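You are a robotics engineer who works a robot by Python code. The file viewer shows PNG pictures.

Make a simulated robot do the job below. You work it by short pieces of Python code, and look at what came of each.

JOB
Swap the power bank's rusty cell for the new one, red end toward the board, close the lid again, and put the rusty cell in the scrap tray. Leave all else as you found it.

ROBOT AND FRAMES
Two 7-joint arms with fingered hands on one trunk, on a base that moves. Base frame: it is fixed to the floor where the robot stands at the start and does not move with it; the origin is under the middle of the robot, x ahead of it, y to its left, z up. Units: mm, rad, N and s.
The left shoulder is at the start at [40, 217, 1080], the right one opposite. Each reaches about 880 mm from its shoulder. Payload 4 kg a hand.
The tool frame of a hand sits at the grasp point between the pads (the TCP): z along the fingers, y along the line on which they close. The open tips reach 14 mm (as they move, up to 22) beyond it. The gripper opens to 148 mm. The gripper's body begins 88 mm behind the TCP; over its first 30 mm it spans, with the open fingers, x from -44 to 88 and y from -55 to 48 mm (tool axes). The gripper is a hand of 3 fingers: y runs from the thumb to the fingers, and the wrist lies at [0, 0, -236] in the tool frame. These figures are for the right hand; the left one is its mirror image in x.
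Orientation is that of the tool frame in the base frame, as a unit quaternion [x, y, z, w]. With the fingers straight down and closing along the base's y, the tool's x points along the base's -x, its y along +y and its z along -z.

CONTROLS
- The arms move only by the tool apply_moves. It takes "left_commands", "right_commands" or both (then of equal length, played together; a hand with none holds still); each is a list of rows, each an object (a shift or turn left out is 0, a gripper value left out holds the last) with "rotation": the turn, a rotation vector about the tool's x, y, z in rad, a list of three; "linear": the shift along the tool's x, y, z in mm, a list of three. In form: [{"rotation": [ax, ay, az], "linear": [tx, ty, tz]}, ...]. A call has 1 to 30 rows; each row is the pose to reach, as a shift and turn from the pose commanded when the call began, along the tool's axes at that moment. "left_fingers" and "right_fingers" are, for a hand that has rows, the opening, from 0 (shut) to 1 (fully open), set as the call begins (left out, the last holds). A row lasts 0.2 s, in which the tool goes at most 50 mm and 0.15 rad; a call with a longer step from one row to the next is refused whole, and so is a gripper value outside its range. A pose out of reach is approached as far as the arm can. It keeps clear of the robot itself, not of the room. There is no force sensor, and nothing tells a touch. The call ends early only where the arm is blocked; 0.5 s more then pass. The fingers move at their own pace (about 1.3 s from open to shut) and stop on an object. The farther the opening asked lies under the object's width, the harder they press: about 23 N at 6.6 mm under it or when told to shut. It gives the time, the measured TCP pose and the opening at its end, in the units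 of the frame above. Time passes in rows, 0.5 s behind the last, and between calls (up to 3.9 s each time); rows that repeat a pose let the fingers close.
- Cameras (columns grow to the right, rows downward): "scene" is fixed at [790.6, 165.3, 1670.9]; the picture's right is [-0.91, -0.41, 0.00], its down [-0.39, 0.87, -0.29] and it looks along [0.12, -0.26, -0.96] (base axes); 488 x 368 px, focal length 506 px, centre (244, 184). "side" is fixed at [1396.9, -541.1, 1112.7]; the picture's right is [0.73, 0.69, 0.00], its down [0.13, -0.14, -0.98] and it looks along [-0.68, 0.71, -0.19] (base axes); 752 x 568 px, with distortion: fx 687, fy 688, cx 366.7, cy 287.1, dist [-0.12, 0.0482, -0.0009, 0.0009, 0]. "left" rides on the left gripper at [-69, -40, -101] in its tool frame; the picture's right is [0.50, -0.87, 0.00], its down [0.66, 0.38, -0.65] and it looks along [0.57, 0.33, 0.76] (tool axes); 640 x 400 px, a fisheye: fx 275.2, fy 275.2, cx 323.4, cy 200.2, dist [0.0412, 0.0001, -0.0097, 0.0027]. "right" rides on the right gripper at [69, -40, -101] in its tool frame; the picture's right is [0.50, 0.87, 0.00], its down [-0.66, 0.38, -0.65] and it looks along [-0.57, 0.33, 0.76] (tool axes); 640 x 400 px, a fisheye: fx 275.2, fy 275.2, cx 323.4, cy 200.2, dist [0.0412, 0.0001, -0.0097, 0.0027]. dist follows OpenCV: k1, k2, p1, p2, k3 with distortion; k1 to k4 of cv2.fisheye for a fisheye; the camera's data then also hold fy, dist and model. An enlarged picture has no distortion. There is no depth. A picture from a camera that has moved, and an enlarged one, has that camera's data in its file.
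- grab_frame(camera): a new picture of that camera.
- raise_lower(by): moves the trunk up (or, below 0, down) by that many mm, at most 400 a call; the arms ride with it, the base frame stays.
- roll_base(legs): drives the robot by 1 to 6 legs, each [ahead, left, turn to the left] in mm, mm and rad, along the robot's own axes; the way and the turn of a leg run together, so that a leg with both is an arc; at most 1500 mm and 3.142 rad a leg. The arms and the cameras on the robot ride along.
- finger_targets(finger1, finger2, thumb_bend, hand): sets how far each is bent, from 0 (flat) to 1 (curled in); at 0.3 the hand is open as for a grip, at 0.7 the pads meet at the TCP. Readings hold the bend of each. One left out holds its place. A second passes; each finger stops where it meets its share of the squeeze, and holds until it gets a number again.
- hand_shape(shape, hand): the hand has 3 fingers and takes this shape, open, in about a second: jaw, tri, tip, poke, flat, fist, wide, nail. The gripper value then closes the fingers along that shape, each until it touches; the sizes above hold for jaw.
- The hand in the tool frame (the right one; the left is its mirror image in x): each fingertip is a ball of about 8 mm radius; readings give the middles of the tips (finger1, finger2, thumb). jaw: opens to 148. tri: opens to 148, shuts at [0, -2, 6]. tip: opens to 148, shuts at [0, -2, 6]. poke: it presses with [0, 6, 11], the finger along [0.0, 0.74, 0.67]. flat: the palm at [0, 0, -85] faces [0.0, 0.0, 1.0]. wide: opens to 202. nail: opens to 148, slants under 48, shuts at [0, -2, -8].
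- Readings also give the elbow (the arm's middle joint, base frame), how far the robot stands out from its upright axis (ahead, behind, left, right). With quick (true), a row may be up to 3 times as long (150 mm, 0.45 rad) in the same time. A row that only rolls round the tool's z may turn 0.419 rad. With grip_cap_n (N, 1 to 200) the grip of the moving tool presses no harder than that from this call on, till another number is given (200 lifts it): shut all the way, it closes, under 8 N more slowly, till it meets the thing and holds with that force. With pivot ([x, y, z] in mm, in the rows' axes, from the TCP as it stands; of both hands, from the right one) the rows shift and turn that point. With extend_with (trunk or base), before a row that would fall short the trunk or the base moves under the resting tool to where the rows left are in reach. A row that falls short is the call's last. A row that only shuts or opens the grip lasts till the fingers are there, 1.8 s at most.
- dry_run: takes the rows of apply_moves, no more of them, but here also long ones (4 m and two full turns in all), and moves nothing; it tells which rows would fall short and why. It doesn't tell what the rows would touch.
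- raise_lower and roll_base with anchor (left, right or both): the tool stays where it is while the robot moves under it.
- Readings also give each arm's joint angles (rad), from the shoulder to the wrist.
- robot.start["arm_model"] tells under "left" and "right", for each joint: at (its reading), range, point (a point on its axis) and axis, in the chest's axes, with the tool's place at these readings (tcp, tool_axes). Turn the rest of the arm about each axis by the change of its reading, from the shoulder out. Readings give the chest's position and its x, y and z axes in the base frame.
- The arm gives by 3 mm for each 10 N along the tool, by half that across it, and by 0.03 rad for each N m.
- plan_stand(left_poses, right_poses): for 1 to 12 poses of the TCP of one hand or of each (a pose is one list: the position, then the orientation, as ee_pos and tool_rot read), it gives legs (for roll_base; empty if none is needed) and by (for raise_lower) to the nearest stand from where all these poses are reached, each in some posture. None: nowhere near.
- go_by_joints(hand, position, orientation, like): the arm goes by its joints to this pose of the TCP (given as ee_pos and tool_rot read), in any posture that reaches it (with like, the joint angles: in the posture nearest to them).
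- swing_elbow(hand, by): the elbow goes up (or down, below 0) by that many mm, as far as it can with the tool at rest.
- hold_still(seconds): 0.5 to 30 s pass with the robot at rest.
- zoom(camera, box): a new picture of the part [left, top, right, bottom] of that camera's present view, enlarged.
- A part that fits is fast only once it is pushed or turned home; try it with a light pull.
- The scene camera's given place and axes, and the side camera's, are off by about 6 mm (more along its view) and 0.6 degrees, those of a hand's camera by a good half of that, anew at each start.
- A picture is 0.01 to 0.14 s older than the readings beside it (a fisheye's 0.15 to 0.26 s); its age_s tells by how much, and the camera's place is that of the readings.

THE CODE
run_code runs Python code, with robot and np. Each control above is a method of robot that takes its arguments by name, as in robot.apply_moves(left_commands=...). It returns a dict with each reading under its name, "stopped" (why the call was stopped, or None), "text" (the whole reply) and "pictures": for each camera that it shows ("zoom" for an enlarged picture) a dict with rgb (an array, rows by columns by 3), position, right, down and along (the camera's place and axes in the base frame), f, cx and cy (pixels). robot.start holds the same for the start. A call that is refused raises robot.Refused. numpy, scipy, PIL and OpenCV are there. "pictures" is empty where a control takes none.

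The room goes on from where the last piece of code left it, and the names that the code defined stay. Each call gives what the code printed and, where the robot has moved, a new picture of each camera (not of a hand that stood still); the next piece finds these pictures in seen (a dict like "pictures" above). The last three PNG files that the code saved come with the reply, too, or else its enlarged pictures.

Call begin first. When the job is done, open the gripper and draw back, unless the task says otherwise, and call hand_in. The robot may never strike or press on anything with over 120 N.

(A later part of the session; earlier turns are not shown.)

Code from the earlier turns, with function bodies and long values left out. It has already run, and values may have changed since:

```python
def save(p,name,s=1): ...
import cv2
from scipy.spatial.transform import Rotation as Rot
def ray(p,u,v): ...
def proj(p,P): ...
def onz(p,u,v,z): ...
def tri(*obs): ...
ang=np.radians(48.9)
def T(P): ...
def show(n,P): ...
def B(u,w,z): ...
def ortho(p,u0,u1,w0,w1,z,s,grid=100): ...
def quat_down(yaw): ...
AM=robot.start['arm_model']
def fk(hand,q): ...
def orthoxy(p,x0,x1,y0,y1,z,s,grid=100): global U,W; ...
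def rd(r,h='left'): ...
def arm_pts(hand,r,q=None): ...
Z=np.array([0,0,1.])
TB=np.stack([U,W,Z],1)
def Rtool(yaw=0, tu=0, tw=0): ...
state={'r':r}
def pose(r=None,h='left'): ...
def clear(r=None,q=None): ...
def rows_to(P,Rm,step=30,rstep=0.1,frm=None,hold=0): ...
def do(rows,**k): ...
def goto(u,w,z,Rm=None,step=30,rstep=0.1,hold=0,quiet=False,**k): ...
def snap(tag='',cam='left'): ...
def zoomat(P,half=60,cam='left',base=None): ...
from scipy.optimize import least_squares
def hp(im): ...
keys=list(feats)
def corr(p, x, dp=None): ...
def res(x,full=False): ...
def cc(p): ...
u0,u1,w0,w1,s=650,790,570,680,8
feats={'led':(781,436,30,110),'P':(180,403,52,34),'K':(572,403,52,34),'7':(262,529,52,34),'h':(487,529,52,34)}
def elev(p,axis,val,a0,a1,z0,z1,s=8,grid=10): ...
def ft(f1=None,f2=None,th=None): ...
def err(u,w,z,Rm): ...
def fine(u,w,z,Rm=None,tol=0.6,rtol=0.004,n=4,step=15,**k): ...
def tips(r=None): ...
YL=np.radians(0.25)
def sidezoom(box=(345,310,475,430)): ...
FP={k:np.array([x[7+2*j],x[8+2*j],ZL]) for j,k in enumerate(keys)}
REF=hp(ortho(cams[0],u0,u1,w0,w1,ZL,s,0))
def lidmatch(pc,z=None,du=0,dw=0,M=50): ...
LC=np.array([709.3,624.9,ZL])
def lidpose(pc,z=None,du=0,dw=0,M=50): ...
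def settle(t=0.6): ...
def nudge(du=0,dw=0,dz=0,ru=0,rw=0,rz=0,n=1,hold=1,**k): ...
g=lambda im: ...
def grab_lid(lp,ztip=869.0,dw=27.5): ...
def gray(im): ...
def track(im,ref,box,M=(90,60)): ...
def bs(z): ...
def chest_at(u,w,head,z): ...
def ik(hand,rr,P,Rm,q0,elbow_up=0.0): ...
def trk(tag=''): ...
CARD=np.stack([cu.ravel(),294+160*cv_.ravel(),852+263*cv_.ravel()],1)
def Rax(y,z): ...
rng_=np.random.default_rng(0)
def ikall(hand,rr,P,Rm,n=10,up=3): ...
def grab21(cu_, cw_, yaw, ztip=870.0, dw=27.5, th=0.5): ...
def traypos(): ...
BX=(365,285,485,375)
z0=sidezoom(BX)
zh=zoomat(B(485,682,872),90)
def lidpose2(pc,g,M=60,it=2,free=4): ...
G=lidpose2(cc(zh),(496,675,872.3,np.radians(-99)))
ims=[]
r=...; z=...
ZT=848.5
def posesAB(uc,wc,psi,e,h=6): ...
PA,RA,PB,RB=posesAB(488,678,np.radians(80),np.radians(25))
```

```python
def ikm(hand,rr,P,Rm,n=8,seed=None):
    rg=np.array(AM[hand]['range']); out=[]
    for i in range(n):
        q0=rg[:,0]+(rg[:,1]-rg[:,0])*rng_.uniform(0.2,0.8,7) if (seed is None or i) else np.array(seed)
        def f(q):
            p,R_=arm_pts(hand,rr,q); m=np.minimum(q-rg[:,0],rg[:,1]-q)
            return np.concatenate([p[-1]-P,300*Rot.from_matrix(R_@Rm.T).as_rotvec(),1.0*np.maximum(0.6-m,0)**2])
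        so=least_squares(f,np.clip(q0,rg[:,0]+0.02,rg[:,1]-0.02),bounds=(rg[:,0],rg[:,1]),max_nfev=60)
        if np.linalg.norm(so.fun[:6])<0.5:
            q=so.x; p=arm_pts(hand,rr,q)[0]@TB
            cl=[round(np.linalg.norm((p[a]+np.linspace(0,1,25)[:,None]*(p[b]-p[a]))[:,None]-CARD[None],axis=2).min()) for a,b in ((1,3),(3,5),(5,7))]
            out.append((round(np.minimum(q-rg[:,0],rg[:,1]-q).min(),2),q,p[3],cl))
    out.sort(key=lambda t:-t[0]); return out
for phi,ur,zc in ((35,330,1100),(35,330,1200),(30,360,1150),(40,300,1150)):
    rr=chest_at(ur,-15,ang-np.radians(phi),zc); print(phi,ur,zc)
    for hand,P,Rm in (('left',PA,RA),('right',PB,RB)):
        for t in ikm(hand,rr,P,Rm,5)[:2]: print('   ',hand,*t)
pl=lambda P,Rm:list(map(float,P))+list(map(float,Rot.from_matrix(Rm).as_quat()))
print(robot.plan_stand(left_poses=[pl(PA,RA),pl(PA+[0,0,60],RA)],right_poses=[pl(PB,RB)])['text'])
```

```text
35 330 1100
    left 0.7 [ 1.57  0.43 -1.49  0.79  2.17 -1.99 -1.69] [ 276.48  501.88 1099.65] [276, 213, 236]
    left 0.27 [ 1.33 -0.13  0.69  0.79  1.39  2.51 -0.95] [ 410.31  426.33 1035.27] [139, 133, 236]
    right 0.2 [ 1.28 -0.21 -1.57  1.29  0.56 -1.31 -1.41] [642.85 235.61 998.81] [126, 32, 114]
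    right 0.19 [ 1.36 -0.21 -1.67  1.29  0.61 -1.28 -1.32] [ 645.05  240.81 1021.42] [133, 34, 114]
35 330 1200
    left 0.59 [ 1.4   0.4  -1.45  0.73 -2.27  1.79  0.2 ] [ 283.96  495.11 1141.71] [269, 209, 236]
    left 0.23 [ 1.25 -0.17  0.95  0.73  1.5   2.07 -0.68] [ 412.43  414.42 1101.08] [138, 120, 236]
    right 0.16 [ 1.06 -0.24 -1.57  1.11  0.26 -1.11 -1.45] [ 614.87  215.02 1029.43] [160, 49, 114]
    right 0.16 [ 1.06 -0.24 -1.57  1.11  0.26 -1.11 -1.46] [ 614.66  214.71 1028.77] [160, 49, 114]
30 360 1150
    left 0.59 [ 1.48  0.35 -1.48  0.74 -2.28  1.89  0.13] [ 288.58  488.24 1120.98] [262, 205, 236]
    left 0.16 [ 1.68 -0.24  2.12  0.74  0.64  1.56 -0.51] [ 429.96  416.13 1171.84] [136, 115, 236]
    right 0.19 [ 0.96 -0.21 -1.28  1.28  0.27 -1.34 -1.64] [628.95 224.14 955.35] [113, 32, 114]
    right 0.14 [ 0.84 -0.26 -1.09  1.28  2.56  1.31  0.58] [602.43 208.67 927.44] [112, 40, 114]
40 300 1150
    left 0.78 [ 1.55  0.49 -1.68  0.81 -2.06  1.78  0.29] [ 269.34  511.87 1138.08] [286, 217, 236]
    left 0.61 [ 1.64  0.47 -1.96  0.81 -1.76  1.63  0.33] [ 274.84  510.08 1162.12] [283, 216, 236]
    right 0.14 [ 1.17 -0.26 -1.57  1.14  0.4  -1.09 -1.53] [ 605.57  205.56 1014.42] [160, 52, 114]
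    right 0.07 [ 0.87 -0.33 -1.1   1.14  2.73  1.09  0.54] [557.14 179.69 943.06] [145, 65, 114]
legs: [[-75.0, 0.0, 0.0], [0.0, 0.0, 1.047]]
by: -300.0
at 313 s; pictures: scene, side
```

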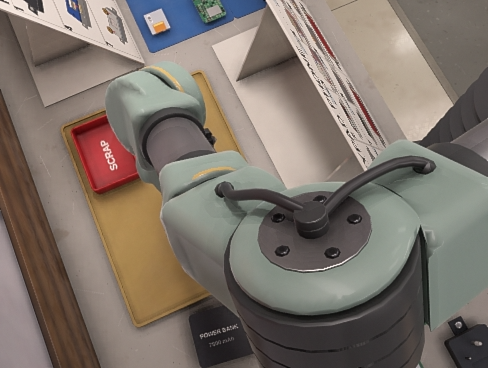

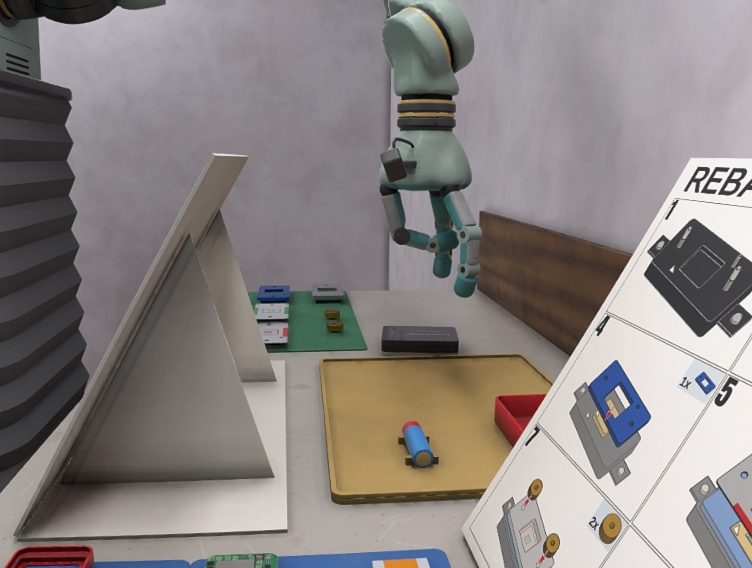

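```python
r=robot.hand_shape(shape='jaw',hand='left'); state['r']=r
r=robot.roll_base(legs=[[-345,-36,0]]); state['r']=r; rd(r,None)
PA,RA,PB,RB=posesAB(290,678,np.radians(100),np.radians(25))
for phi,ur,zc in ((40,160,1130),(40,160,1200),(35,180,1170)):
    rr=chest_at(ur,-15,ang-np.radians(phi),zc); print(phi,ur,zc)
    for hand,P,Rm in (('left',PA,RA),('right',PB,RB)):
        for t in ikm(hand,rr,P,Rm,6,seed=r[hand+'_joint angles'])[:4]: print('   ',hand,*t)
```

```text
t 317.1 stopped None | robot [115.1, -110.5, -0.721] uw [159.38  -7.6 ] trunk [-505.0, 1.0]
left tcp uwz [356.29 605.15 996.6 ] y [-0.002, 1.0, 0.004] z [-0.001, 0.004, -1.0] grip 147.5 elbow [ 118.76  553.73 1416.3 ] q [0.834, 1.99, -1.506, 1.986, -1.84, 1.025, -1.826]
right tcp uwz [ 567.55 -201.99 1297.4 ] y [0.013, 1.0, -0.022] z [0.008, -0.023, -1.0] grip 148.1 elbow [ 450.86 -469.52 1436.8 ] q [1.923, 0.806, -1.323, 2.046, -2.053, 2.414, 1.997]
40 160 1130
    left 0.59 [ 1.5   0.69 -1.48  1.07 -2.27  1.93  0.63] [  58.5   525.22 1110.6 ] [494, 346, 346]
    left 0.57 [ 1.49  0.69 -1.45  1.07 -2.29  1.95  0.62] [  58.65  525.07 1107.93] [494, 346, 346]
    left 0.57 [ 1.49  0.69 -1.45  1.07 -2.29  1.95  0.62] [  58.66  525.06 1107.77] [494, 346, 346]
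    left 0.54 [ 1.73  0.66 -1.98  1.07  2.32 -1.62 -1.42] [  65.54  523.24 1163.93] [489, 346, 346]
    right 0.19 [ 1.32 -0.21 -1.71  1.19  0.52 -0.69 -1.76] [ 494.11  209.49 1036.83] [177, 143, 220]
    right 0.19 [ 1.29 -0.21 -1.67  1.19  0.53 -0.7  -1.81] [ 493.59  207.47 1029.19] [175, 143, 220]
40 160 1200
    left 0.84 [ 1.49  0.66 -1.72  1.03 -2.01  1.63  0.75] [  66.38  523.62 1168.66] [489, 346, 346]
    left 0.77 [ 1.47  0.66 -1.69  1.03  2.1  -1.65 -1.41] [  65.81  523.43 1165.69] [490, 346, 346]
    left 0.69 [ 1.41  0.67 -1.54  1.03 -2.17  1.74  0.7 ] [  63.83  521.95 1150.55] [490, 346, 346]
    left 0.57 [ 1.36  0.66 -1.42  1.03 -2.29  1.81  0.66] [  63.43  520.07 1137.85] [490, 346, 346]
    right 0.16 [ 1.09 -0.24 -1.57  1.03  0.36 -0.59 -1.97] [ 466.81  192.04 1036.47] [200, 162, 220]
    right 0.16 [ 1.18 -0.24 -1.73  1.03  0.32 -0.56 -1.75] [ 472.11  201.56 1060.38] [202, 160, 220]
35 180 1170
    left 0.74 [ 1.51  0.58 -1.65  0.98  2.13 -1.74 -1.42] [  70.75  511.83 1146.41] [482, 346, 346]
    left 0.61 [ 1.44  0.58 -1.48  0.98 -2.25  1.84  0.6 ] [  69.88  510.49 1129.43] [482, 346, 346]
    left 0.58 [ 1.43  0.58 -1.45  0.98 -2.28  1.86  0.59] [  69.95  510.12 1126.26] [481, 346, 346]
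    left 0.39 [ 1.12  0.4  -0.55  0.98  1.68 -2.47 -1.2 ] [ 107.78  482.96 1041.1 ] [445, 346, 346]
    right 0.26 [ 1.15 -0.15 -1.57  1.21  0.4  -0.77 -1.83] [ 503.9   213.76 1021.47] [163, 134, 220]
    right 0.26 [ 1.15 -0.15 -1.57  1.21  0.4  -0.77 -1.83] [ 503.9   213.76 1021.47] [163, 134, 220]
at 317 s; pictures: scene, right, left, side
```

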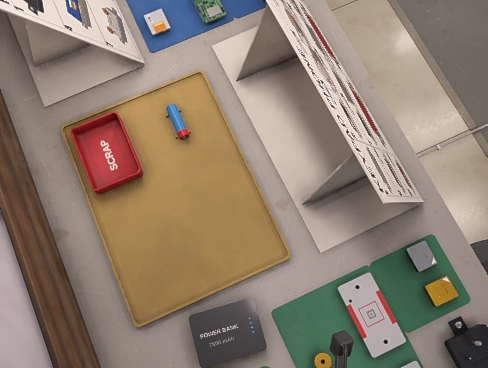

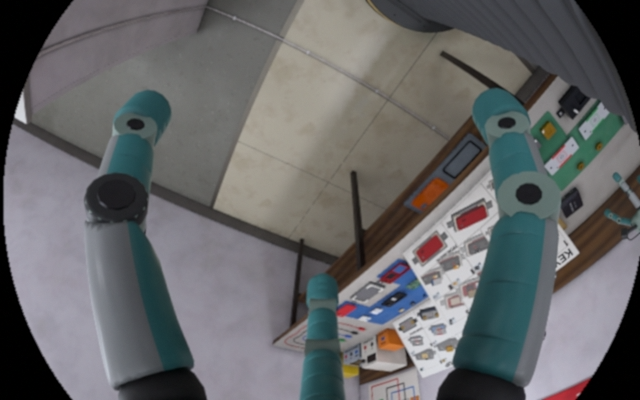

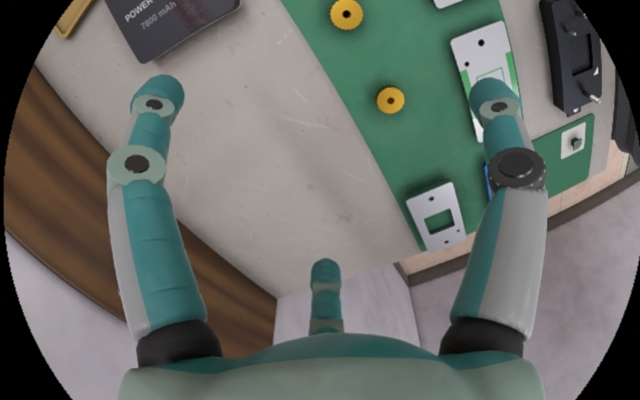

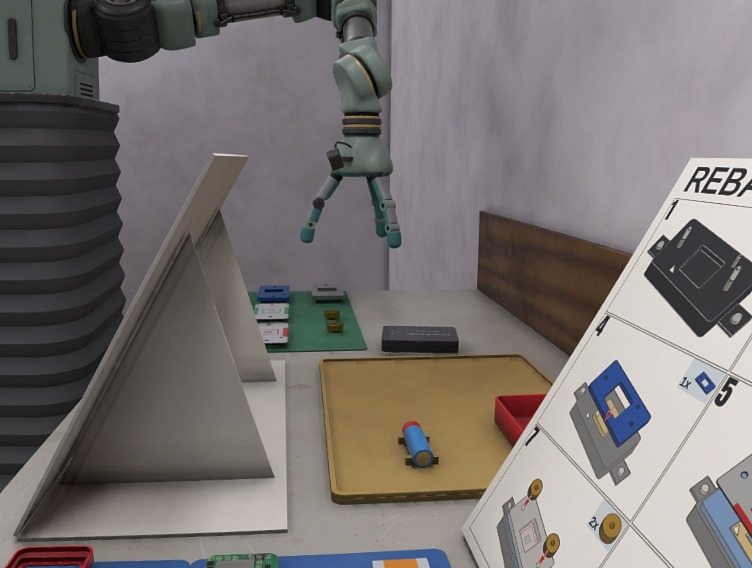

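```python
ZLID=ZT+23.3
def toolfor(G,off=5):
    # tool y toward the USB end; TCP 'off' mm from lid centre away from it
    a=np.array([np.cos(G[3]),np.sin(G[3]),0]); return G[:3]-off*a, Rax(a,-Z)
c,Rm=toolfor(G)
r=robot.swing_elbow(hand='left',by=-80); state['r']=r
r=goto(c[0],c[1],930,Rm,hold=2); settle()
zh=zoomat(B(*G[:3]),100); G=lidpose2(cc(zh),G[:4])
ft(0.39,0.39,0.39); settle(0.6)
def down_to(c,Rm,zt):
    goto(c[0],c[1],zt+25,Rm,step=15,hold=1,quiet=True)
    goto(c[0],c[1],zt+9,Rm,step=8,hold=2,quiet=True); settle()
    goto(c[0],c[1],zt,Rm,step=4,hold=2,quiet=True); settle()
    e,a=err(c[0],c[1],zt,Rm); print('err',e,a*1000,clear())
    if np.abs(e).max()>1.2:
        nudge(*(-0.7*e)); settle(); print('err',err(c[0],c[1],zt,Rm)[0])
c,Rm=toolfor(G); down_to(c,Rm,G[2]-6.5+6)
print(tips())
ft(0.43,0.43,0.43); settle(0.6)
ft(0.6,0.6,0.47); r=settle(1.2); print(r['left_bend'],r['left_fingertips'])
zh=zoomat(B(*G[:3]),120); G2=lidpose2(cc(zh),G[:4]); z=sidezoom(BX); save(z,'z1.png')
```

```text
Traceback (most recent call last):
  File "code62", line 8, in <module>
    r=goto(c[0],c[1],930,Rm,hold=2); settle()
  File "code12", line 31, in goto
    r=do(rows_to(B(u,w,z),Rm,step,rstep,hold=hold),**k)
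  File "code12", line 28, in do
    r=robot.apply_moves(left_commands=rows,**k); state['r']=r; return r
Refused: the rows must be a list of 1 to 30 entries
at 319 s; pictures: scene, side
```

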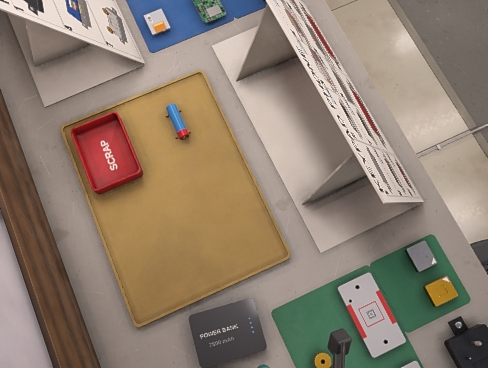

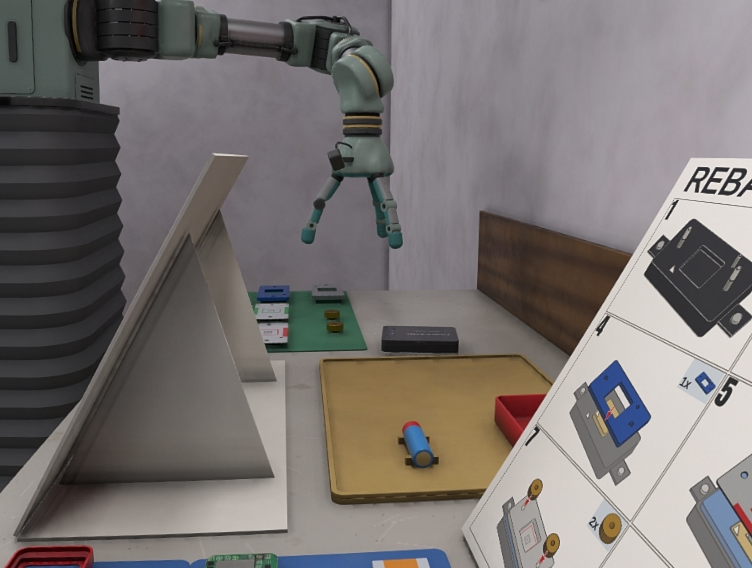

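```python
r=goto(430,650,980,Rtool(1.5),quiet=True)
r=goto(c[0],c[1],930,Rm,hold=2); settle()
zh=zoomat(B(*G[:3]),100); G=lidpose2(cc(zh),G[:4])
ft(0.39,0.39,0.39); settle(0.6)
def down_to(c,Rm,zt):
    goto(c[0],c[1],zt+25,Rm,step=15,hold=1,quiet=True)
    goto(c[0],c[1],zt+9,Rm,step=8,hold=2,quiet=True); settle()
    goto(c[0],c[1],zt,Rm,step=4,hold=2,quiet=True); settle()
    e,a=err(c[0],c[1],zt,Rm); print('err',e,a*1000,clear())
    if np.abs(e).max()>1.2:
        nudge(*(-0.7*e)); settle(); print('err',err(c[0],c[1],zt,Rm)[0])
c,Rm=toolfor(G); down_to(c,Rm,G[2]-6.5+6)
print(tips())
ft(0.43,0.43,0.43); settle(0.6)
ft(0.6,0.6,0.47); r=settle(1.2); print(r['left_bend'],r['left_fingertips'])
zh=zoomat(B(*G[:3]),120); G2=lidpose2(cc(zh),G[:4]); z=sidezoom(BX); save(z,'z1.png')
```

```text
t 327.2 stopped None | robot [115.2, -110.7, -0.721] uw [159.58  -7.69] trunk [-499.0, 6.0]
left tcp uwz [496.75 679.77 929.5 ] y [-0.149, -0.989, 0.013] z [-0.0, -0.013, -1.0] grip 147.5 elbow [ 239.66  572.28 1313.9 ] q [1.609, 1.545, -2.129, 1.33, -1.773, 1.229, 0.836]
clear [352, 240, 234]
lid [496.7  675.59 871.63] yaw deg -98.91 tilt [0. 0.] 5 0.06
[0.39, 0.39, 0.36] [[-56.6, 33.0, 6.0], [56.7, 33.2, 6.2], [-0.2, -71.3, 5.8]] 102.7 None
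err [0.41 0.23 0.87] [-2.48  1.37 -0.84] [323, 229, 233]
[[436.83 656.96 866.14]
 [548.71 639.12 865.83]
 [507.75 746.   865.82]]
[0.43, 0.43, 0.42] [[-50.7, 29.3, 5.0], [50.0, 28.6, 6.6], [-0.1, -57.9, 5.7]] 85.0 None
[0.45, 0.46, 0.49] [[-45.8, 27.6, 7.3], [44.7, 27.6, 6.5], [-0.2, -46.5, 6.1]] 72.3 None
[0.45, 0.46, 0.5] [[-45.8, 27.6, 7.3], [44.7, 27.6, 6.5], [-0.2, -46.5, 6.1]]
few matches 0
at 340 s; pictures: scene, left, side, z1.png
```

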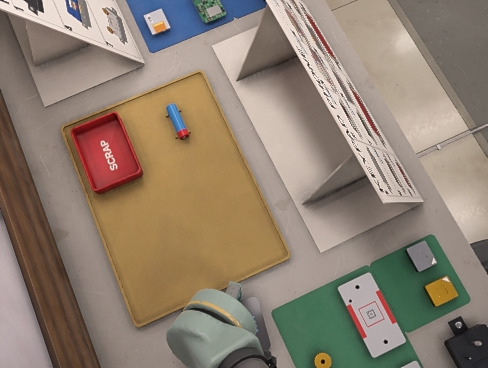

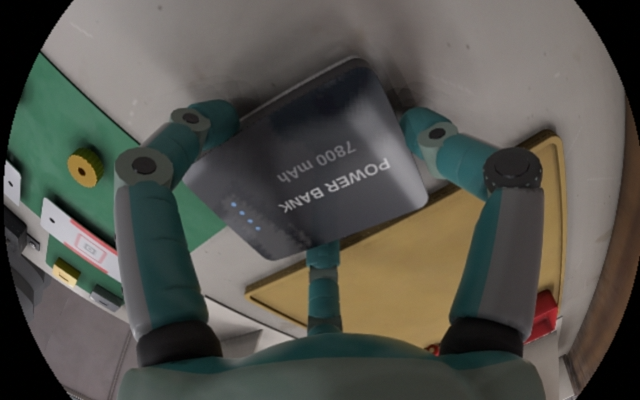

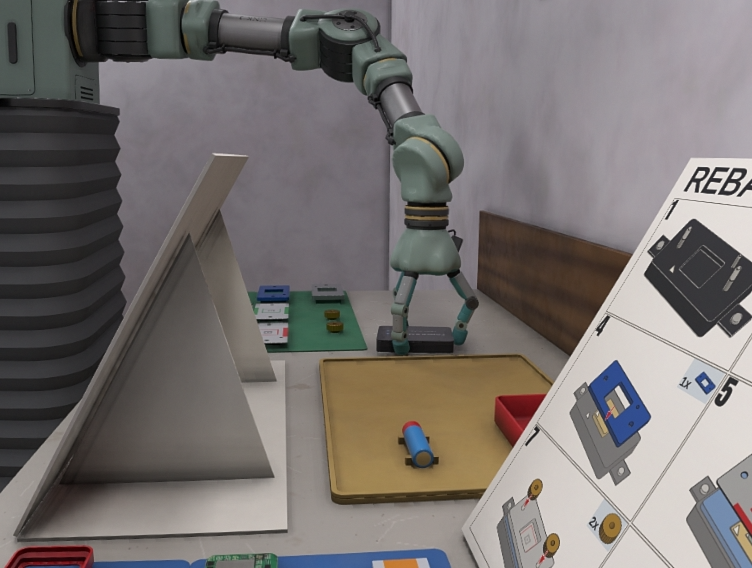

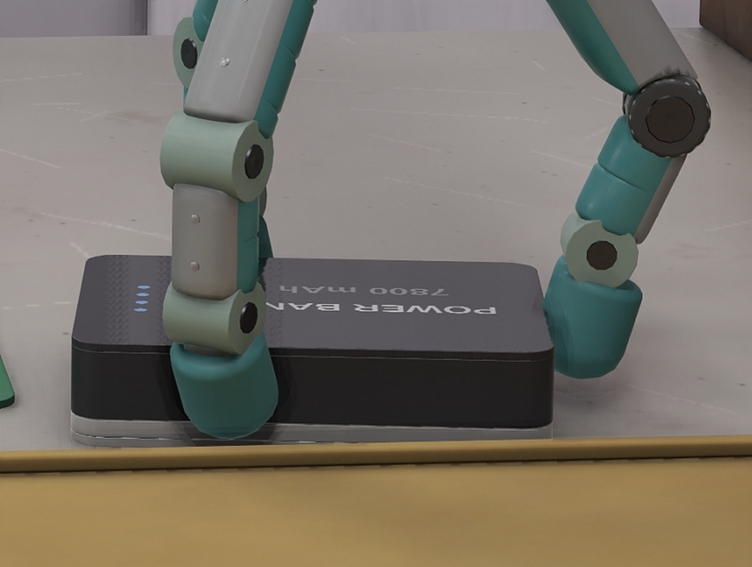

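```python
G2=lidpose2(cc(zh),(G[0]-1,G[1]-7,G[2],G[3]))
P,Rm=pose(); inh=Rm.T@(B(*G2[:3])-P); print('lid in hand',inh)
r=nudge(0,0,10,n=4,hold=2); settle(); z0=sidezoom(BX); print(state['r']['left_fingertips'])
Gt=np.array([290,680,ZLID+10,np.radians(-80)])
_,Rt=toolfor(Gt); Pt=T(B(*Gt[:3])-Rt@inh)
r=goto(*Pt,Rt,step=14,hold=2); settle()
BX=(345,265,465,355); z=sidezoom(BX); save(np.hstack([z0['rgb'],z['rgb']]),'z1.png')
zh=zoomat(B(*Gt[:3]),120); G2=lidpose2(cc(zh),Gt)
```

```text
lid [495.27 668.55 873.89] yaw deg -99.47 tilt [0. 0.] 5 0.1
lid in hand [-0.9  12.43 -1.9 ]
[[-45.8, 27.6, 7.3], [44.7, 27.6, 6.5], [-0.4, -45.2, 6.5]]
t 345.9 stopped None | robot [115.2, -110.7, -0.721] uw [159.58  -7.69] trunk [-499.0, 6.0]
left tcp uwz [287.25 690.23 879.  ] y [0.172, -0.985, -0.006] z [0.006, 0.007, -1.0] grip 70.6 elbow [ 115.4   564.73 1344.5 ] q [1.194, 1.888, -2.119, 1.569, -1.599, 0.74, 1.129]
clear [420, 352, 352]
lid [292.01 678.75 880.09] yaw deg -81.24 tilt [0. 0.] 5 0.45
at 347 s; pictures: scene, left, side, z1.png
```

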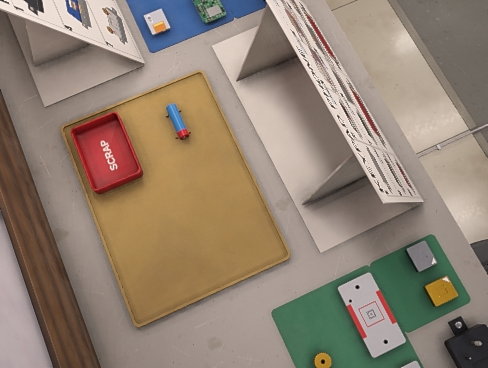

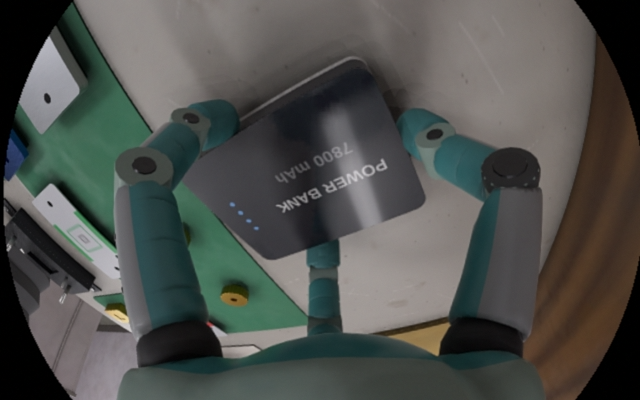

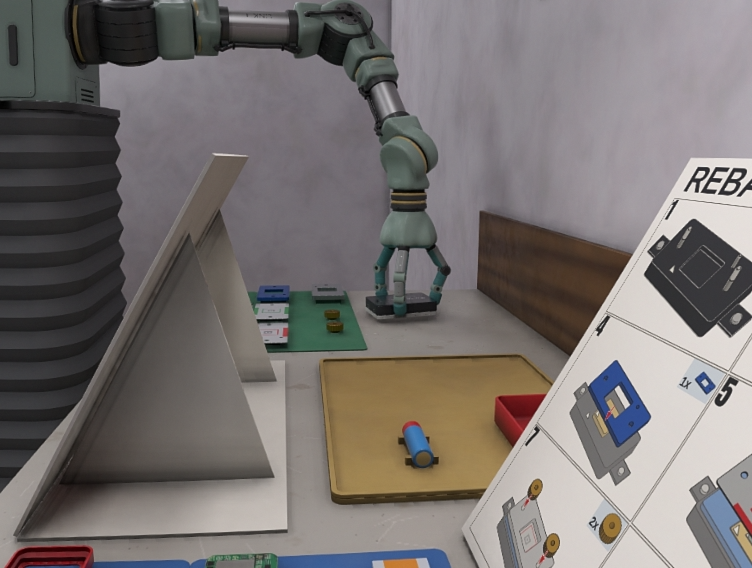

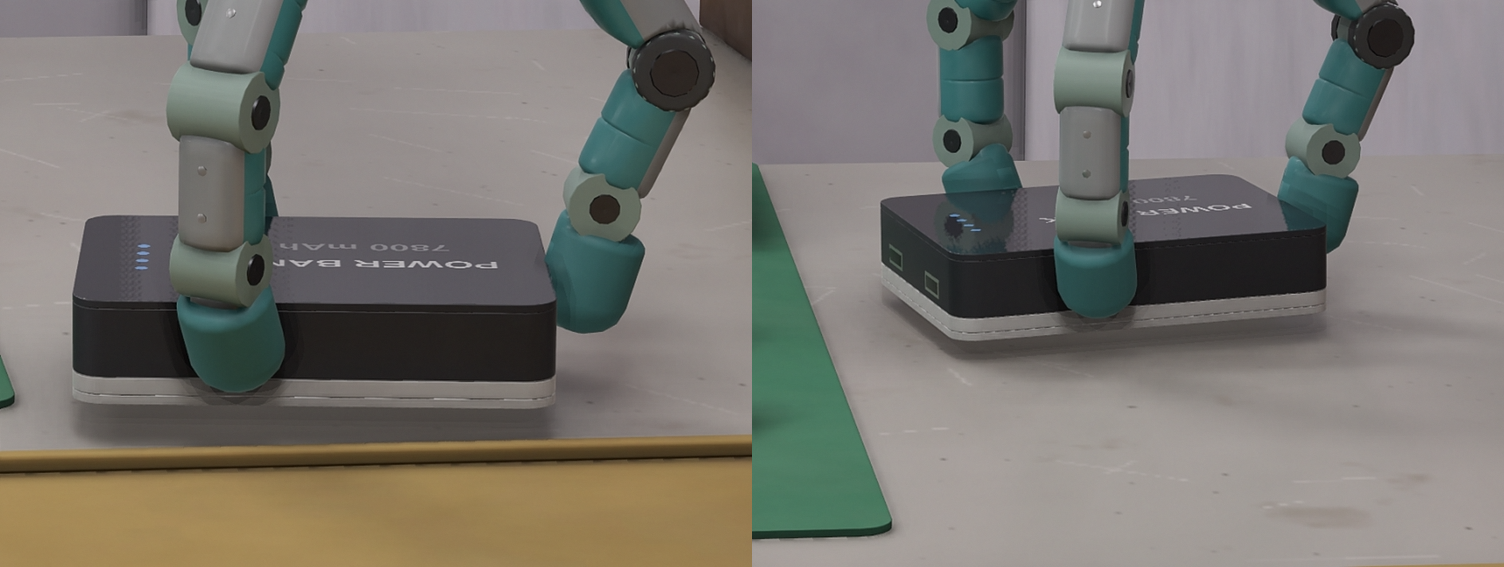

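```python
r=nudge(0,0,-9.5,n=6,hold=2); z0=sidezoom(BX)
ft(0.44,0.44,0.42); ft(0.36,0.36,0.36); settle()
r=nudge(0,0,60,n=4,hold=1); settle()
zh=zoomat(B(*Gt[:3]),100); G=lidpose2(cc(zh),(292,679,ZLID,np.radians(-81)))
r=nudge(0,-40,70,n=4,hold=1); rd(r,None)
z=sidezoom(BX); save(np.hstack([z0['rgb'],z['rgb']]),'z1.png')
qm=np.array([1.4,0.4,-1.6,1.5,0.45,-0.8,-1.8])
p,Rq=arm_pts('right',r,qm); print(p@TB, TB.T@Rq)
q0=np.array(r['right_joint angles'])
print(np.array([T(arm_pts('right',r,q0+(qm-q0)*t)[0][-1]) for t in np.linspace(0,1,9)]))
```

```text
[0.44, 0.44, 0.42] [[-48.7, 29.6, 5.8], [49.5, 28.6, 5.7], [0.1, -60.8, 5.3]] 87.0 None
[0.36, 0.36, 0.36] [[-61.3, 35.0, 5.4], [61.1, 34.9, 5.6], [0.6, -71.6, 6.1]] 108.1 None
lid [291.64 678.64 871.71] yaw deg -80.45 tilt [0. 0.] 5 0.06
t 355.2 stopped None | robot [115.2, -110.7, -0.721] uw [159.58  -7.69] trunk [-495.0, 11.0]
left tcp uwz [289.66 649.74 998.6 ] y [0.168, -0.986, -0.016] z [0.001, 0.016, -1.0] grip 107.8 elbow [  50.39  534.29 1401.4 ] q [1.093, 2.142, -1.716, 1.909, -1.826, 1.105, 1.194]
right tcp uwz [ 568.94 -198.11 1296.4 ] y [0.013, 0.999, -0.03] z [0.011, -0.03, -0.999] grip 148.1 elbow [ 448.48 -467.09 1432.3 ] q [1.944, 0.801, -1.323, 2.046, -2.047, 2.428, 1.995]
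[[ 225.41 -129.41 1327.75]
 [ 224.94 -199.61 1329.12]
 [ 323.75 -243.3  1310.8 ]
 [ 565.75 -317.71 1264.35]
 [ 631.58 -252.88 1247.88]
 [ 715.7   -85.57 1222.92]
 [ 762.62  -63.99 1203.74]
 [ 916.44    6.89 1140.79]] [[ 0.47 -0.22  0.85]
 [-0.86 -0.33  0.39]
 [ 0.19 -0.92 -0.35]]
[[ 565.86 -199.13 1293.95]
 [ 575.86 -129.61 1273.28]
 [ 579.51  -49.75 1272.11]
 [ 594.94   25.25 1293.46]
 [ 638.92   81.07 1323.56]
 [ 714.08  107.56 1337.54]
 [ 804.13  100.94 1312.92]
 [ 880.47   64.37 1242.84]
 [ 916.44    6.89 1140.79]]
at 355 s; pictures: scene, left, side, z1.png
```

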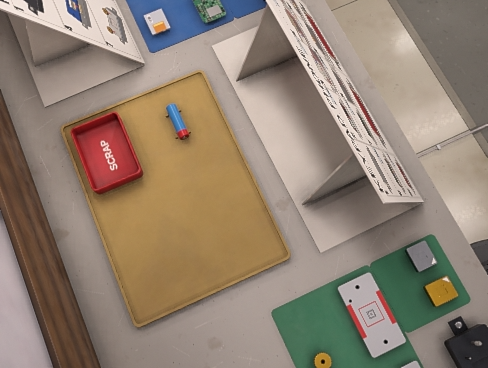

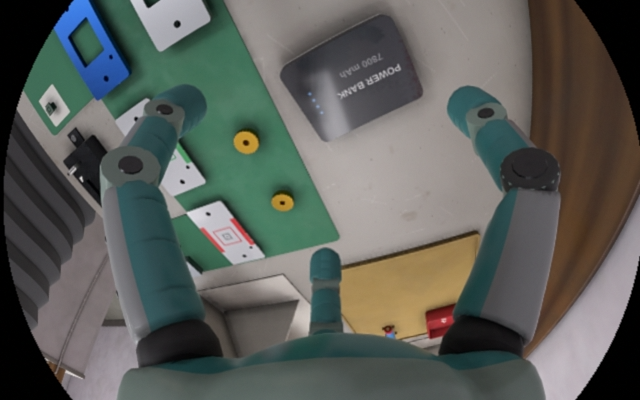

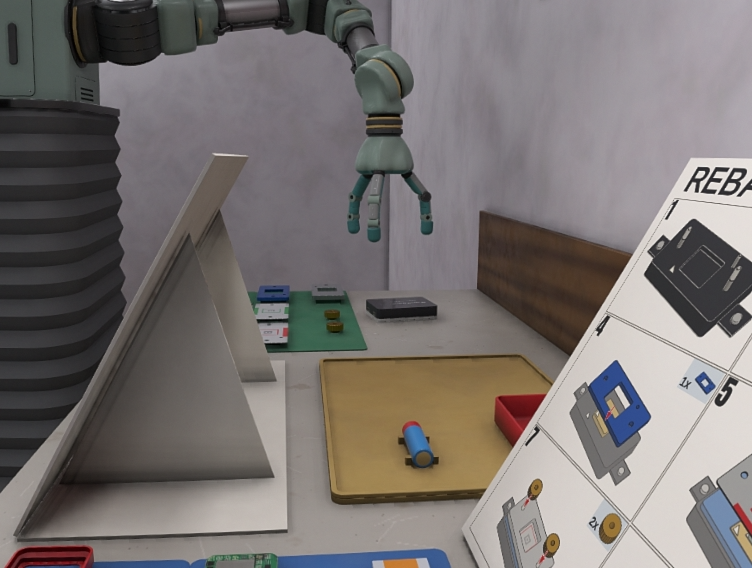

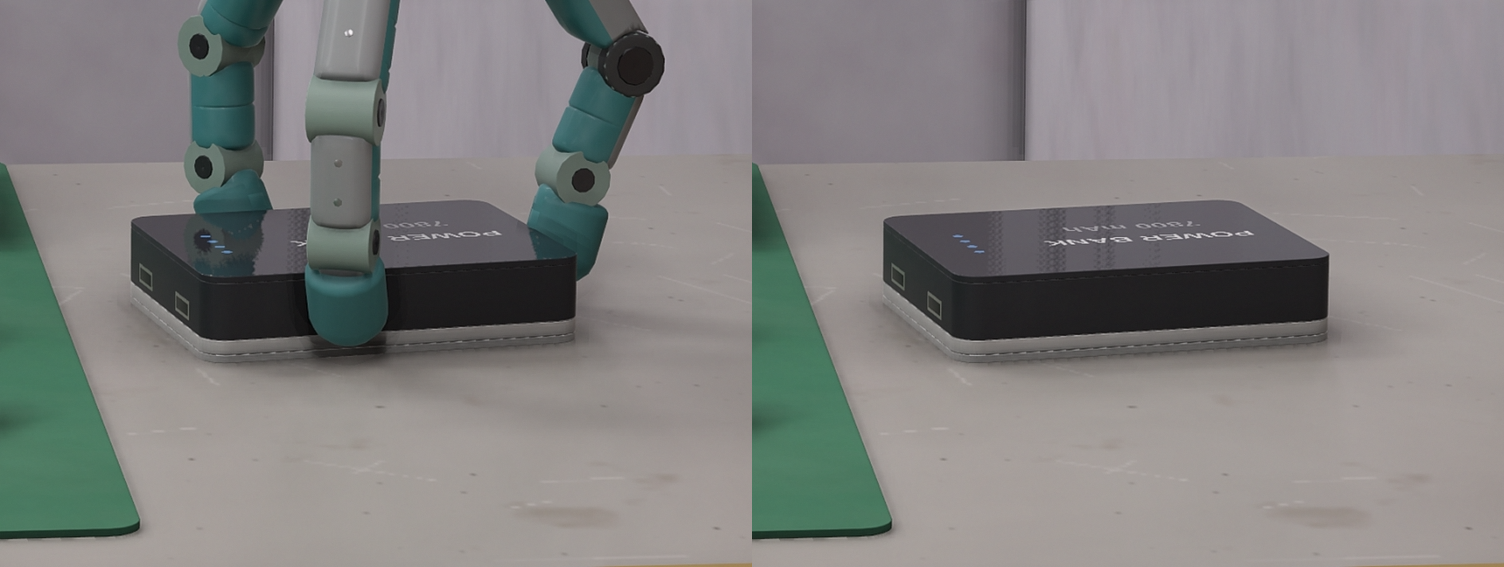

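```python
psiB=G[3]+np.pi
PA,RA,PB,RB=posesAB(G[0],G[1],psiB,np.radians(25))
print(T(PB))
rr=chest_at(160,-12,ang-np.radians(40),1328)
PM=B(330,490,1200)
for t in ikm('right',rr,PM,RB,10): print(*t)
print()
rr2=chest_at(160,-12,ang-np.radians(40),1170)
for P in (B(330,490,1040),B(315,560,960),PB):
    for t in ikm('right',rr2,P,RB,6)[:3]: print(T(P),*t)
```

```text
[297.61 643.12 885.21]
0.47 [ 1.8   0.1  -1.9   2.04  0.64 -1.09 -1.12] [ 594.83  154.41 1399.02] [413, 313, 235]
0.47 [ 1.34  0.15 -1.42  2.04  0.83 -1.37 -1.64] [ 604.34  143.87 1247.87] [334, 295, 235]
0.01 [ 2.3  -0.25 -2.45  2.04  2.85  0.93  2.51] [ 450.91  167.24 1541.  ] [523, 313, 235]

[ 330.  490. 1040.] 0.08 [ 0.63 -0.29 -0.66  2.04  2.78  1.87 -0.51] [408.38 134.26 904.62] [219, 218, 205]
[ 330.  490. 1040.] 0.01 [ 2.29 -0.25 -2.45  2.04  2.85  0.94  2.5 ] [ 452.53  168.28 1380.9 ] [402, 244, 205]
[315. 560. 960.] 0.34 [ 0.9  -0.07 -1.13  1.69  0.63 -1.23 -2.21] [505.57 142.34 953.83] [187, 170, 205]
[315. 560. 960.] 0.0 [ 2.01 -0.37 -2.5   1.69  2.86  0.85  2.46] [ 443.42  220.27 1289.47] [310, 206, 204]
at 355 s; pictures: none, as the robot has not moved
```

```python
qm=np.array([1.34,0.15,-1.42,2.04,0.83,-1.37,-1.64])
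r=state['r']; p,Rq=arm_pts('right',r,qm); print(p@TB)
q0=np.array(r['right_joint angles'])
print(np.array([T(arm_pts('right',r,q0+(qm-q0)*t)[0][-1]) for t in np.linspace(0,1,9)]))
try:
    r=robot.go_by_joints(hand='right',position=p[-1].tolist(),orientation=Rot.from_matrix(Rq).as_quat().tolist(),like=qm.tolist()); state['r']=r; rd(r,None)
    r=robot.finger_targets(hand='right',finger1=0.38,finger2=0.38,thumb_bend=1.0); r=settle(1); print(r['right_fingertips'])
except robot.Refused as e: print(e)
```

```text
[[ 225.41 -129.41 1327.75]
 [ 224.94 -199.61 1329.12]
 [ 329.79 -217.2  1302.54]
 [ 579.97 -228.83 1243.14]
 [ 584.52 -135.81 1254.77]
 [ 534.23   42.75 1290.63]
 [ 566.38   80.04 1265.92]
 [ 671.75  202.4  1184.85]]
[[ 565.86 -199.13 1293.95]
 [ 556.52 -106.02 1270.95]
 [ 522.1    -4.52 1278.36]
 [ 493.68   83.79 1321.51]
 [ 502.82  149.39 1376.53]
 [ 554.85  193.   1403.22]
 [ 623.24  217.27 1372.88]
 [ 669.49  221.12 1289.08]
 [ 671.75  202.4  1184.85]]
t 361.5 stopped None | robot [115.2, -110.7, -0.721] uw [159.58  -7.69] trunk [-495.0, 11.0]
left tcp uwz [289.69 650.16 998.8 ] y [0.168, -0.986, -0.016] z [0.001, 0.016, -1.0] grip 107.8 elbow [  49.14  533.74 1404.2 ] q [1.082, 2.145, -1.705, 1.916, -1.822, 1.1, 1.197]
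right tcp uwz [ 672.35  204.21 1185.4 ] y [-0.302, -0.334, -0.893] z [0.583, 0.677, -0.45] grip 148.1 elbow [ 560.2  -254.57 1251.4 ] q [1.36, 0.155, -1.442, 2.049, 0.826, -1.361, -1.614]
[[58.6, 34.7, 5.7], [-57.8, 35.1, 5.9], [0.5, 26.3, -36.5]]
at 364 s; pictures: scene, right, side
```

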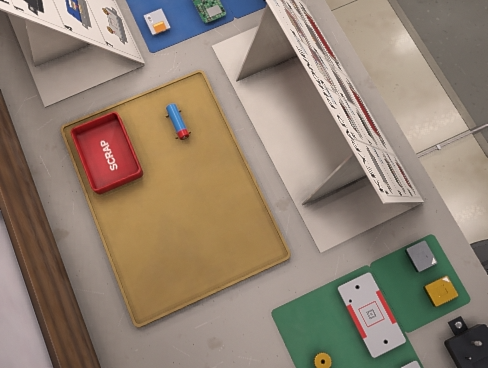

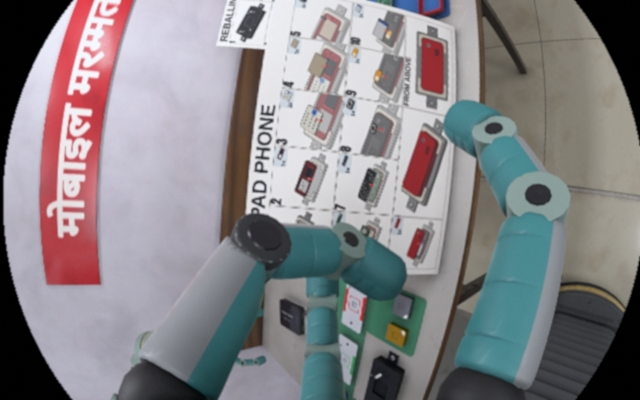

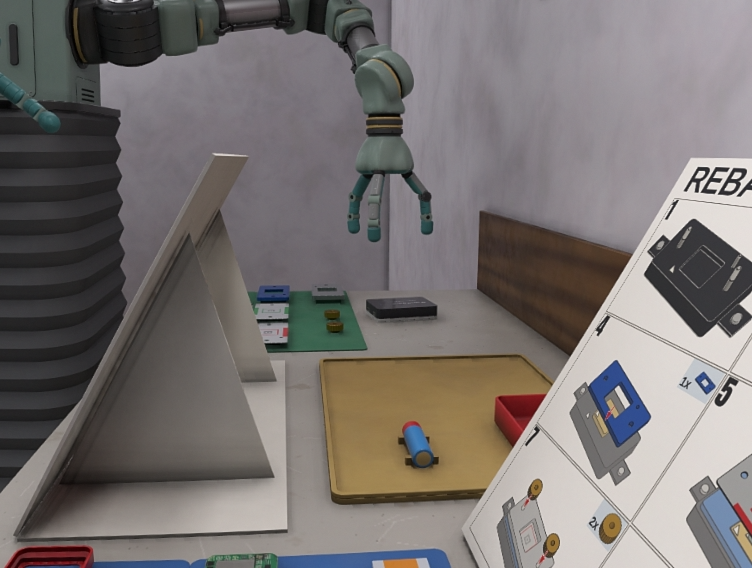

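```python
def doR(rows,**k):
    r=robot.apply_moves(right_commands=rows,**k); state['r']=r; return r
def nudgeR(du=0,dw=0,dz=0,ru=0,rw=0,rz=0,n=1,hold=1,**k):
    P,Rm=pose(h='right'); d=Rm.T@(TB@np.array([du,dw,dz],float)); a=Rm.T@(TB@np.array([ru,rw,rz],float))
    rows=[dict(linear=(d*(i+1)/n).tolist(),rotation=(a*(i+1)/n).tolist()) for i in range(n)]
    return doR(rows+[rows[-1]]*hold,**k)
def gotoR(P,Rm,step=25,rstep=0.1,hold=1,**k):
    r=doR(rows_to(P,Rm,step,rstep,frm=pose(h='right'),hold=hold),**k); rd(r,'right'); print('clearR',clearR()); return r
def clearR():
    p=arm_pts('right',state['r'])[0]@TB
    return [round(np.linalg.norm((p[a]+np.linspace(0,1,25)[:,None]*(p[b]-p[a]))[:,None]-CARD[None],axis=2).min()) for a,b in ((1,3),(3,5),(5,7))]
r=nudgeR(0,0,35,n=2)
r=robot.roll_base(legs=[[0,-8,0],[0,0,np.radians(36)]]); state['r']=r; rd(r,None)
z=sidezoom((0,80,260,420)); save(z,'z1.png')
```

```text
t 368.4 stopped None | robot [111.6, -119.6, -0.082] uw [162.72 -16.76] trunk [-495.0, 10.0]
left tcp uwz [-132.59  586.6   997.4 ] y [0.726, -0.687, -0.018] z [-0.014, 0.012, -1.0] grip 107.8 elbow [-244.61  369.84 1393.6 ] q [1.082, 2.086, -1.709, 1.831, -1.794, 1.117, 1.157]
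right tcp uwz [ 443.61  456.53 1218.9 ] y [-0.044, -0.453, -0.891] z [0.059, 0.889, -0.455] grip 60.5 elbow [ 619.56   35.02 1285.6 ] q [1.445, 0.115, -1.421, 1.963, 0.927, -1.333, -1.646]
at 368 s; pictures: scene, right, left, side, z1.png
```

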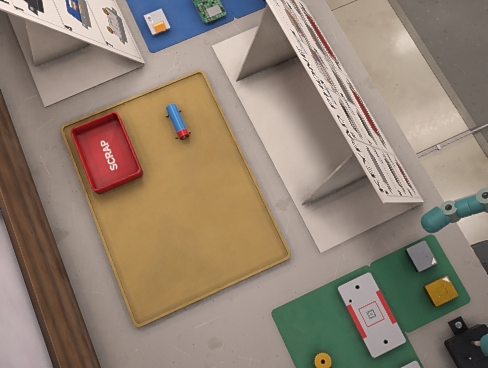

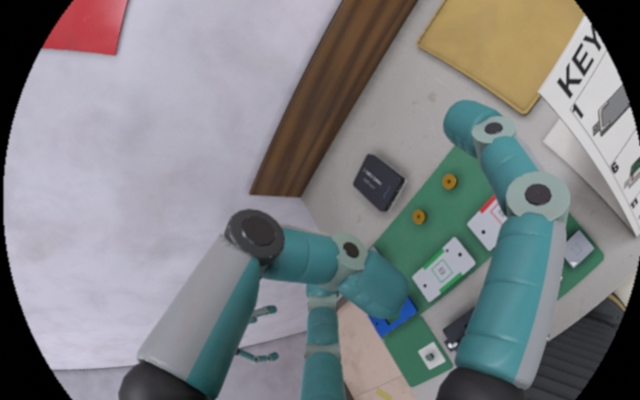

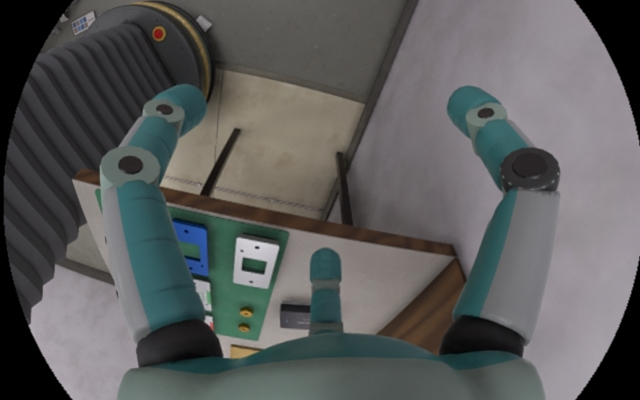

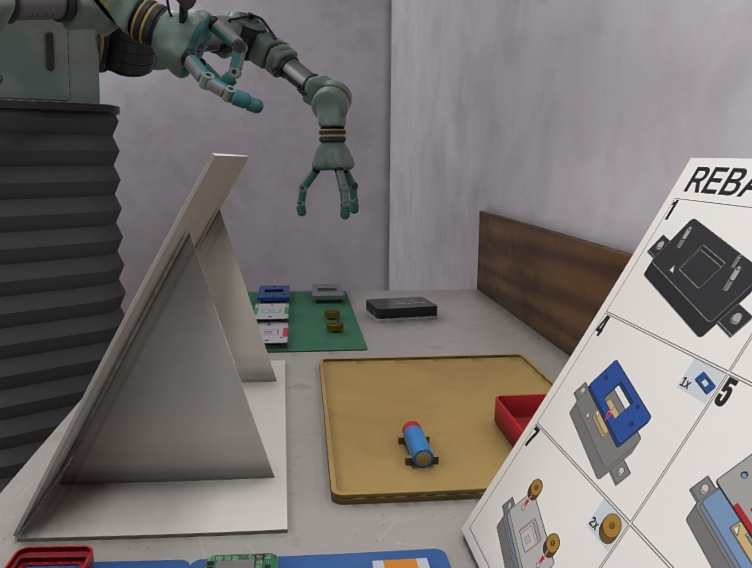

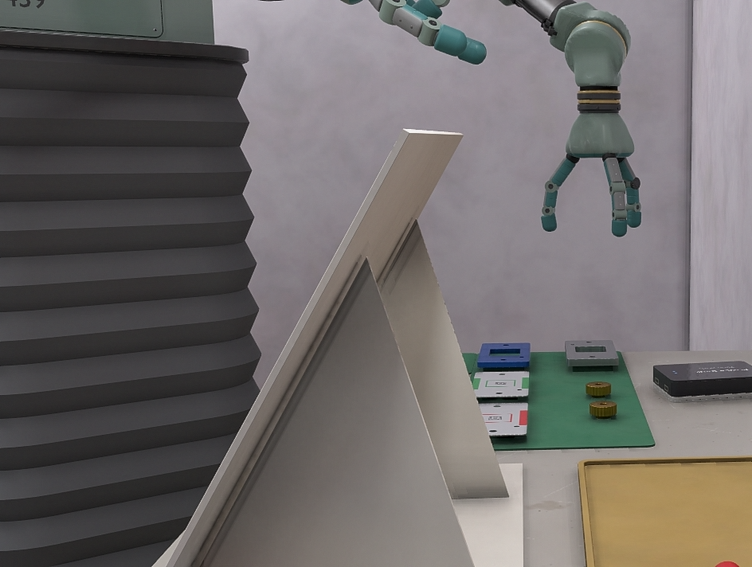

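```python
r=robot.roll_base(legs=[[0,0,np.radians(13.5)]]); state['r']=r; rd(r,None)
r=nudge(0,0,90,n=3,hold=0); rd(r)
r=robot.raise_lower(by=-150); state['r']=r; rd(r,None); print(clearR())
rows=rows_to(PB-RB[:,2]*0+B(14,-80,70),RB,25,frm=pose(h='right')); print(robot.dry_run(right_commands=rows)['text'])
rows=rows_to(PB,RB,25,frm=pose(h='right')); print(robot.dry_run(right_commands=rows)['text'])
```

```text
t 370.6 stopped None | robot [109.3, -118.3, 0.158] uw [160.13 -17.3 ] trunk [-495.0, 10.0]
left tcp uwz [-265.22  498.9   998.  ] y [0.868, -0.497, -0.02] z [-0.015, 0.013, -1.0] grip 107.8 elbow [-321.1   276.05 1385.7 ] q [1.089, 2.04, -1.723, 1.758, -1.761, 1.122, 1.11]
right tcp uwz [ 323.69  506.38 1221.1 ] y [0.065, -0.447, -0.892] z [-0.15, 0.88, -0.451] grip 62.1 elbow [ 585.79  156.03 1282.2 ] q [1.445, 0.075, -1.431, 1.894, 0.929, -1.307, -1.674]
t 372.9 stopped None | robot [109.1, -118.2, 0.158] uw [159.92 -17.35] trunk [-495.0, 10.0]
left tcp uwz [-264.71  501.2  1088.4 ] y [0.868, -0.497, -0.02] z [-0.015, 0.013, -1.0] grip 107.8 elbow [-321.8   249.16 1424.4 ] q [0.983, 2.145, -1.426, 1.787, -1.726, 1.368, 0.979]
t 375.4 stopped None | robot [109.1, -118.2, 0.158] uw [159.92 -17.35] trunk [-345.0, 160.0]
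left tcp uwz [-264.47  501.68  939.1 ] y [0.869, -0.495, -0.02] z [-0.015, 0.013, -1.0] grip 107.8 elbow [-321.13  252.66 1274.  ] q [0.993, 2.145, -1.438, 1.792, -1.735, 1.365, 0.986]
right tcp uwz [ 322.57  506.59 1070.6 ] y [0.065, -0.447, -0.892] z [-0.15, 0.88, -0.451] grip 61.5 elbow [ 584.06  155.73 1132.1 ] q [1.442, 0.077, -1.431, 1.897, 0.925, -1.307, -1.674]
[269, 229, 214]
every row is in reach
right fingertips at the last pose, as now bent (base frame): [[653.0, 184.0, 921.0], [554.0, 245.0, 921.0], [582.0, 179.0, 948.0]]
every row is in reach
right fingertips at the last pose, as now bent (base frame): [[695.0, 253.0, 851.0], [596.0, 314.0, 851.0], [624.0, 248.0, 878.0]]
at 375 s; pictures: scene, right, left, side
```

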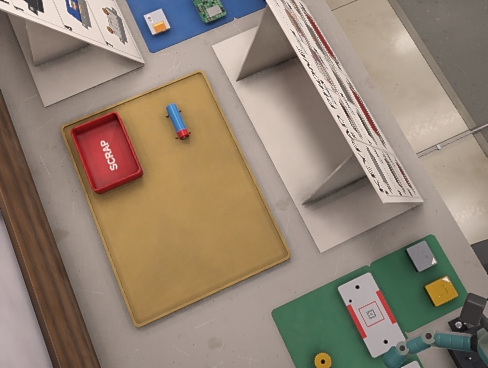

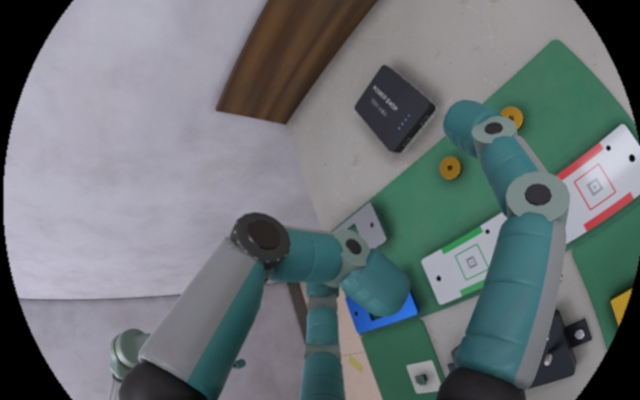

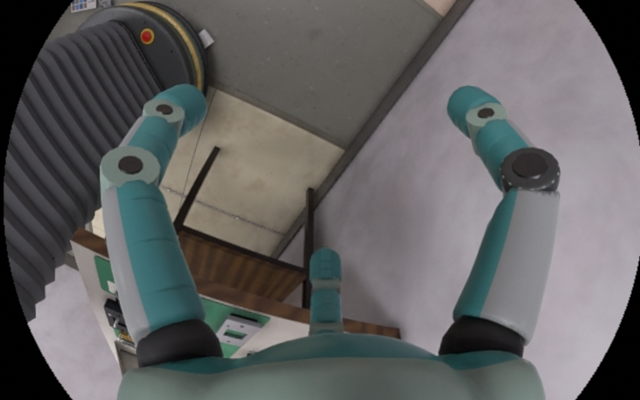

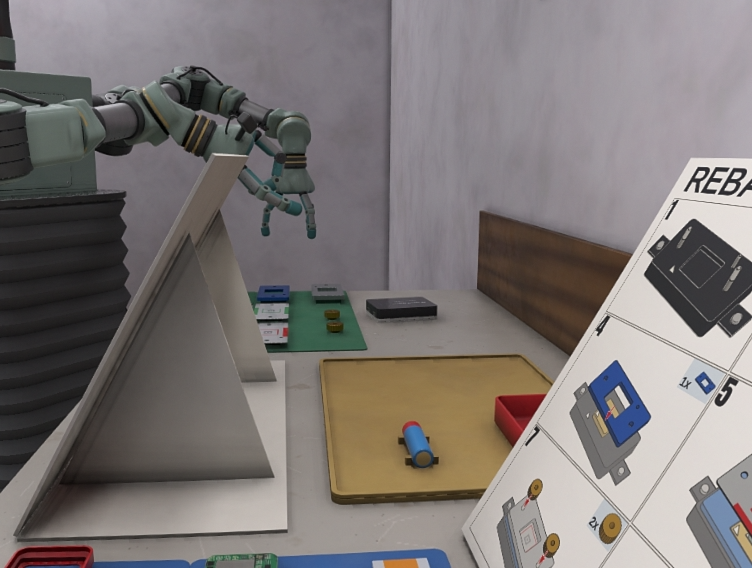

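```python
aB=np.array([np.cos(psiB),np.sin(psiB),0]); bB=np.array([-np.sin(psiB),np.cos(psiB),0])
r=gotoR(PB+TB@(-90*aB+70*Z),RB)
r=nudge(0,0,60,n=2,hold=0)
c,Rm=toolfor(G)
rows=rows_to(B(c[0],c[1],970),Rm,step=30,hold=1); print(len(rows),robot.dry_run(left_commands=rows)['text'])
r=do(rows); rd(r,None); settle()
zh=zoomat(B(*G[:3]),90); G=lidpose2(cc(zh),G[:4])
```

```text
t 378.4 stopped None | robot [109.1, -118.2, 0.158] uw [159.92 -17.35] trunk [-345.0, 160.0]
right tcp uwz [312.75 556.95 954.5 ] y [0.068, -0.417, -0.906] z [-0.151, 0.894, -0.423] grip 61.5 elbow [ 545.71  158.62 1049.7 ] q [1.218, -0.01, -1.546, 1.614, 0.555, -1.018, -1.772]
clearR [222, 172, 208]
21 every row is in reach
left fingertips at the last pose, as now bent (base frame): [[597.0, 326.0, 964.0], [701.0, 262.0, 964.0], [704.0, 384.0, 964.0]]
t 384.2 stopped None | robot [109.1, -118.2, 0.158] uw [159.92 -17.35] trunk [-345.0, 160.0]
left tcp uwz [290.43 683.85 971.4 ] y [0.165, -0.986, 0.006] z [0.001, -0.006, -1.0] grip 107.6 elbow [  67.14  516.   1164.9 ] q [1.52, 0.649, -1.311, 0.972, -2.475, 2.157, 0.419]
right tcp uwz [312.04 557.92 953.4 ] y [0.065, -0.418, -0.906] z [-0.152, 0.893, -0.423] grip 60.1 elbow [ 543.81  160.95 1045.9 ] q [1.22, -0.012, -1.531, 1.618, 0.574, -1.031, -1.785]
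lid [291.31 679.55 871.39] yaw deg -80.42 tilt [0. 0.] 5 0.05
at 385 s; pictures: scene, right, left, side, 554_zoom.png
```

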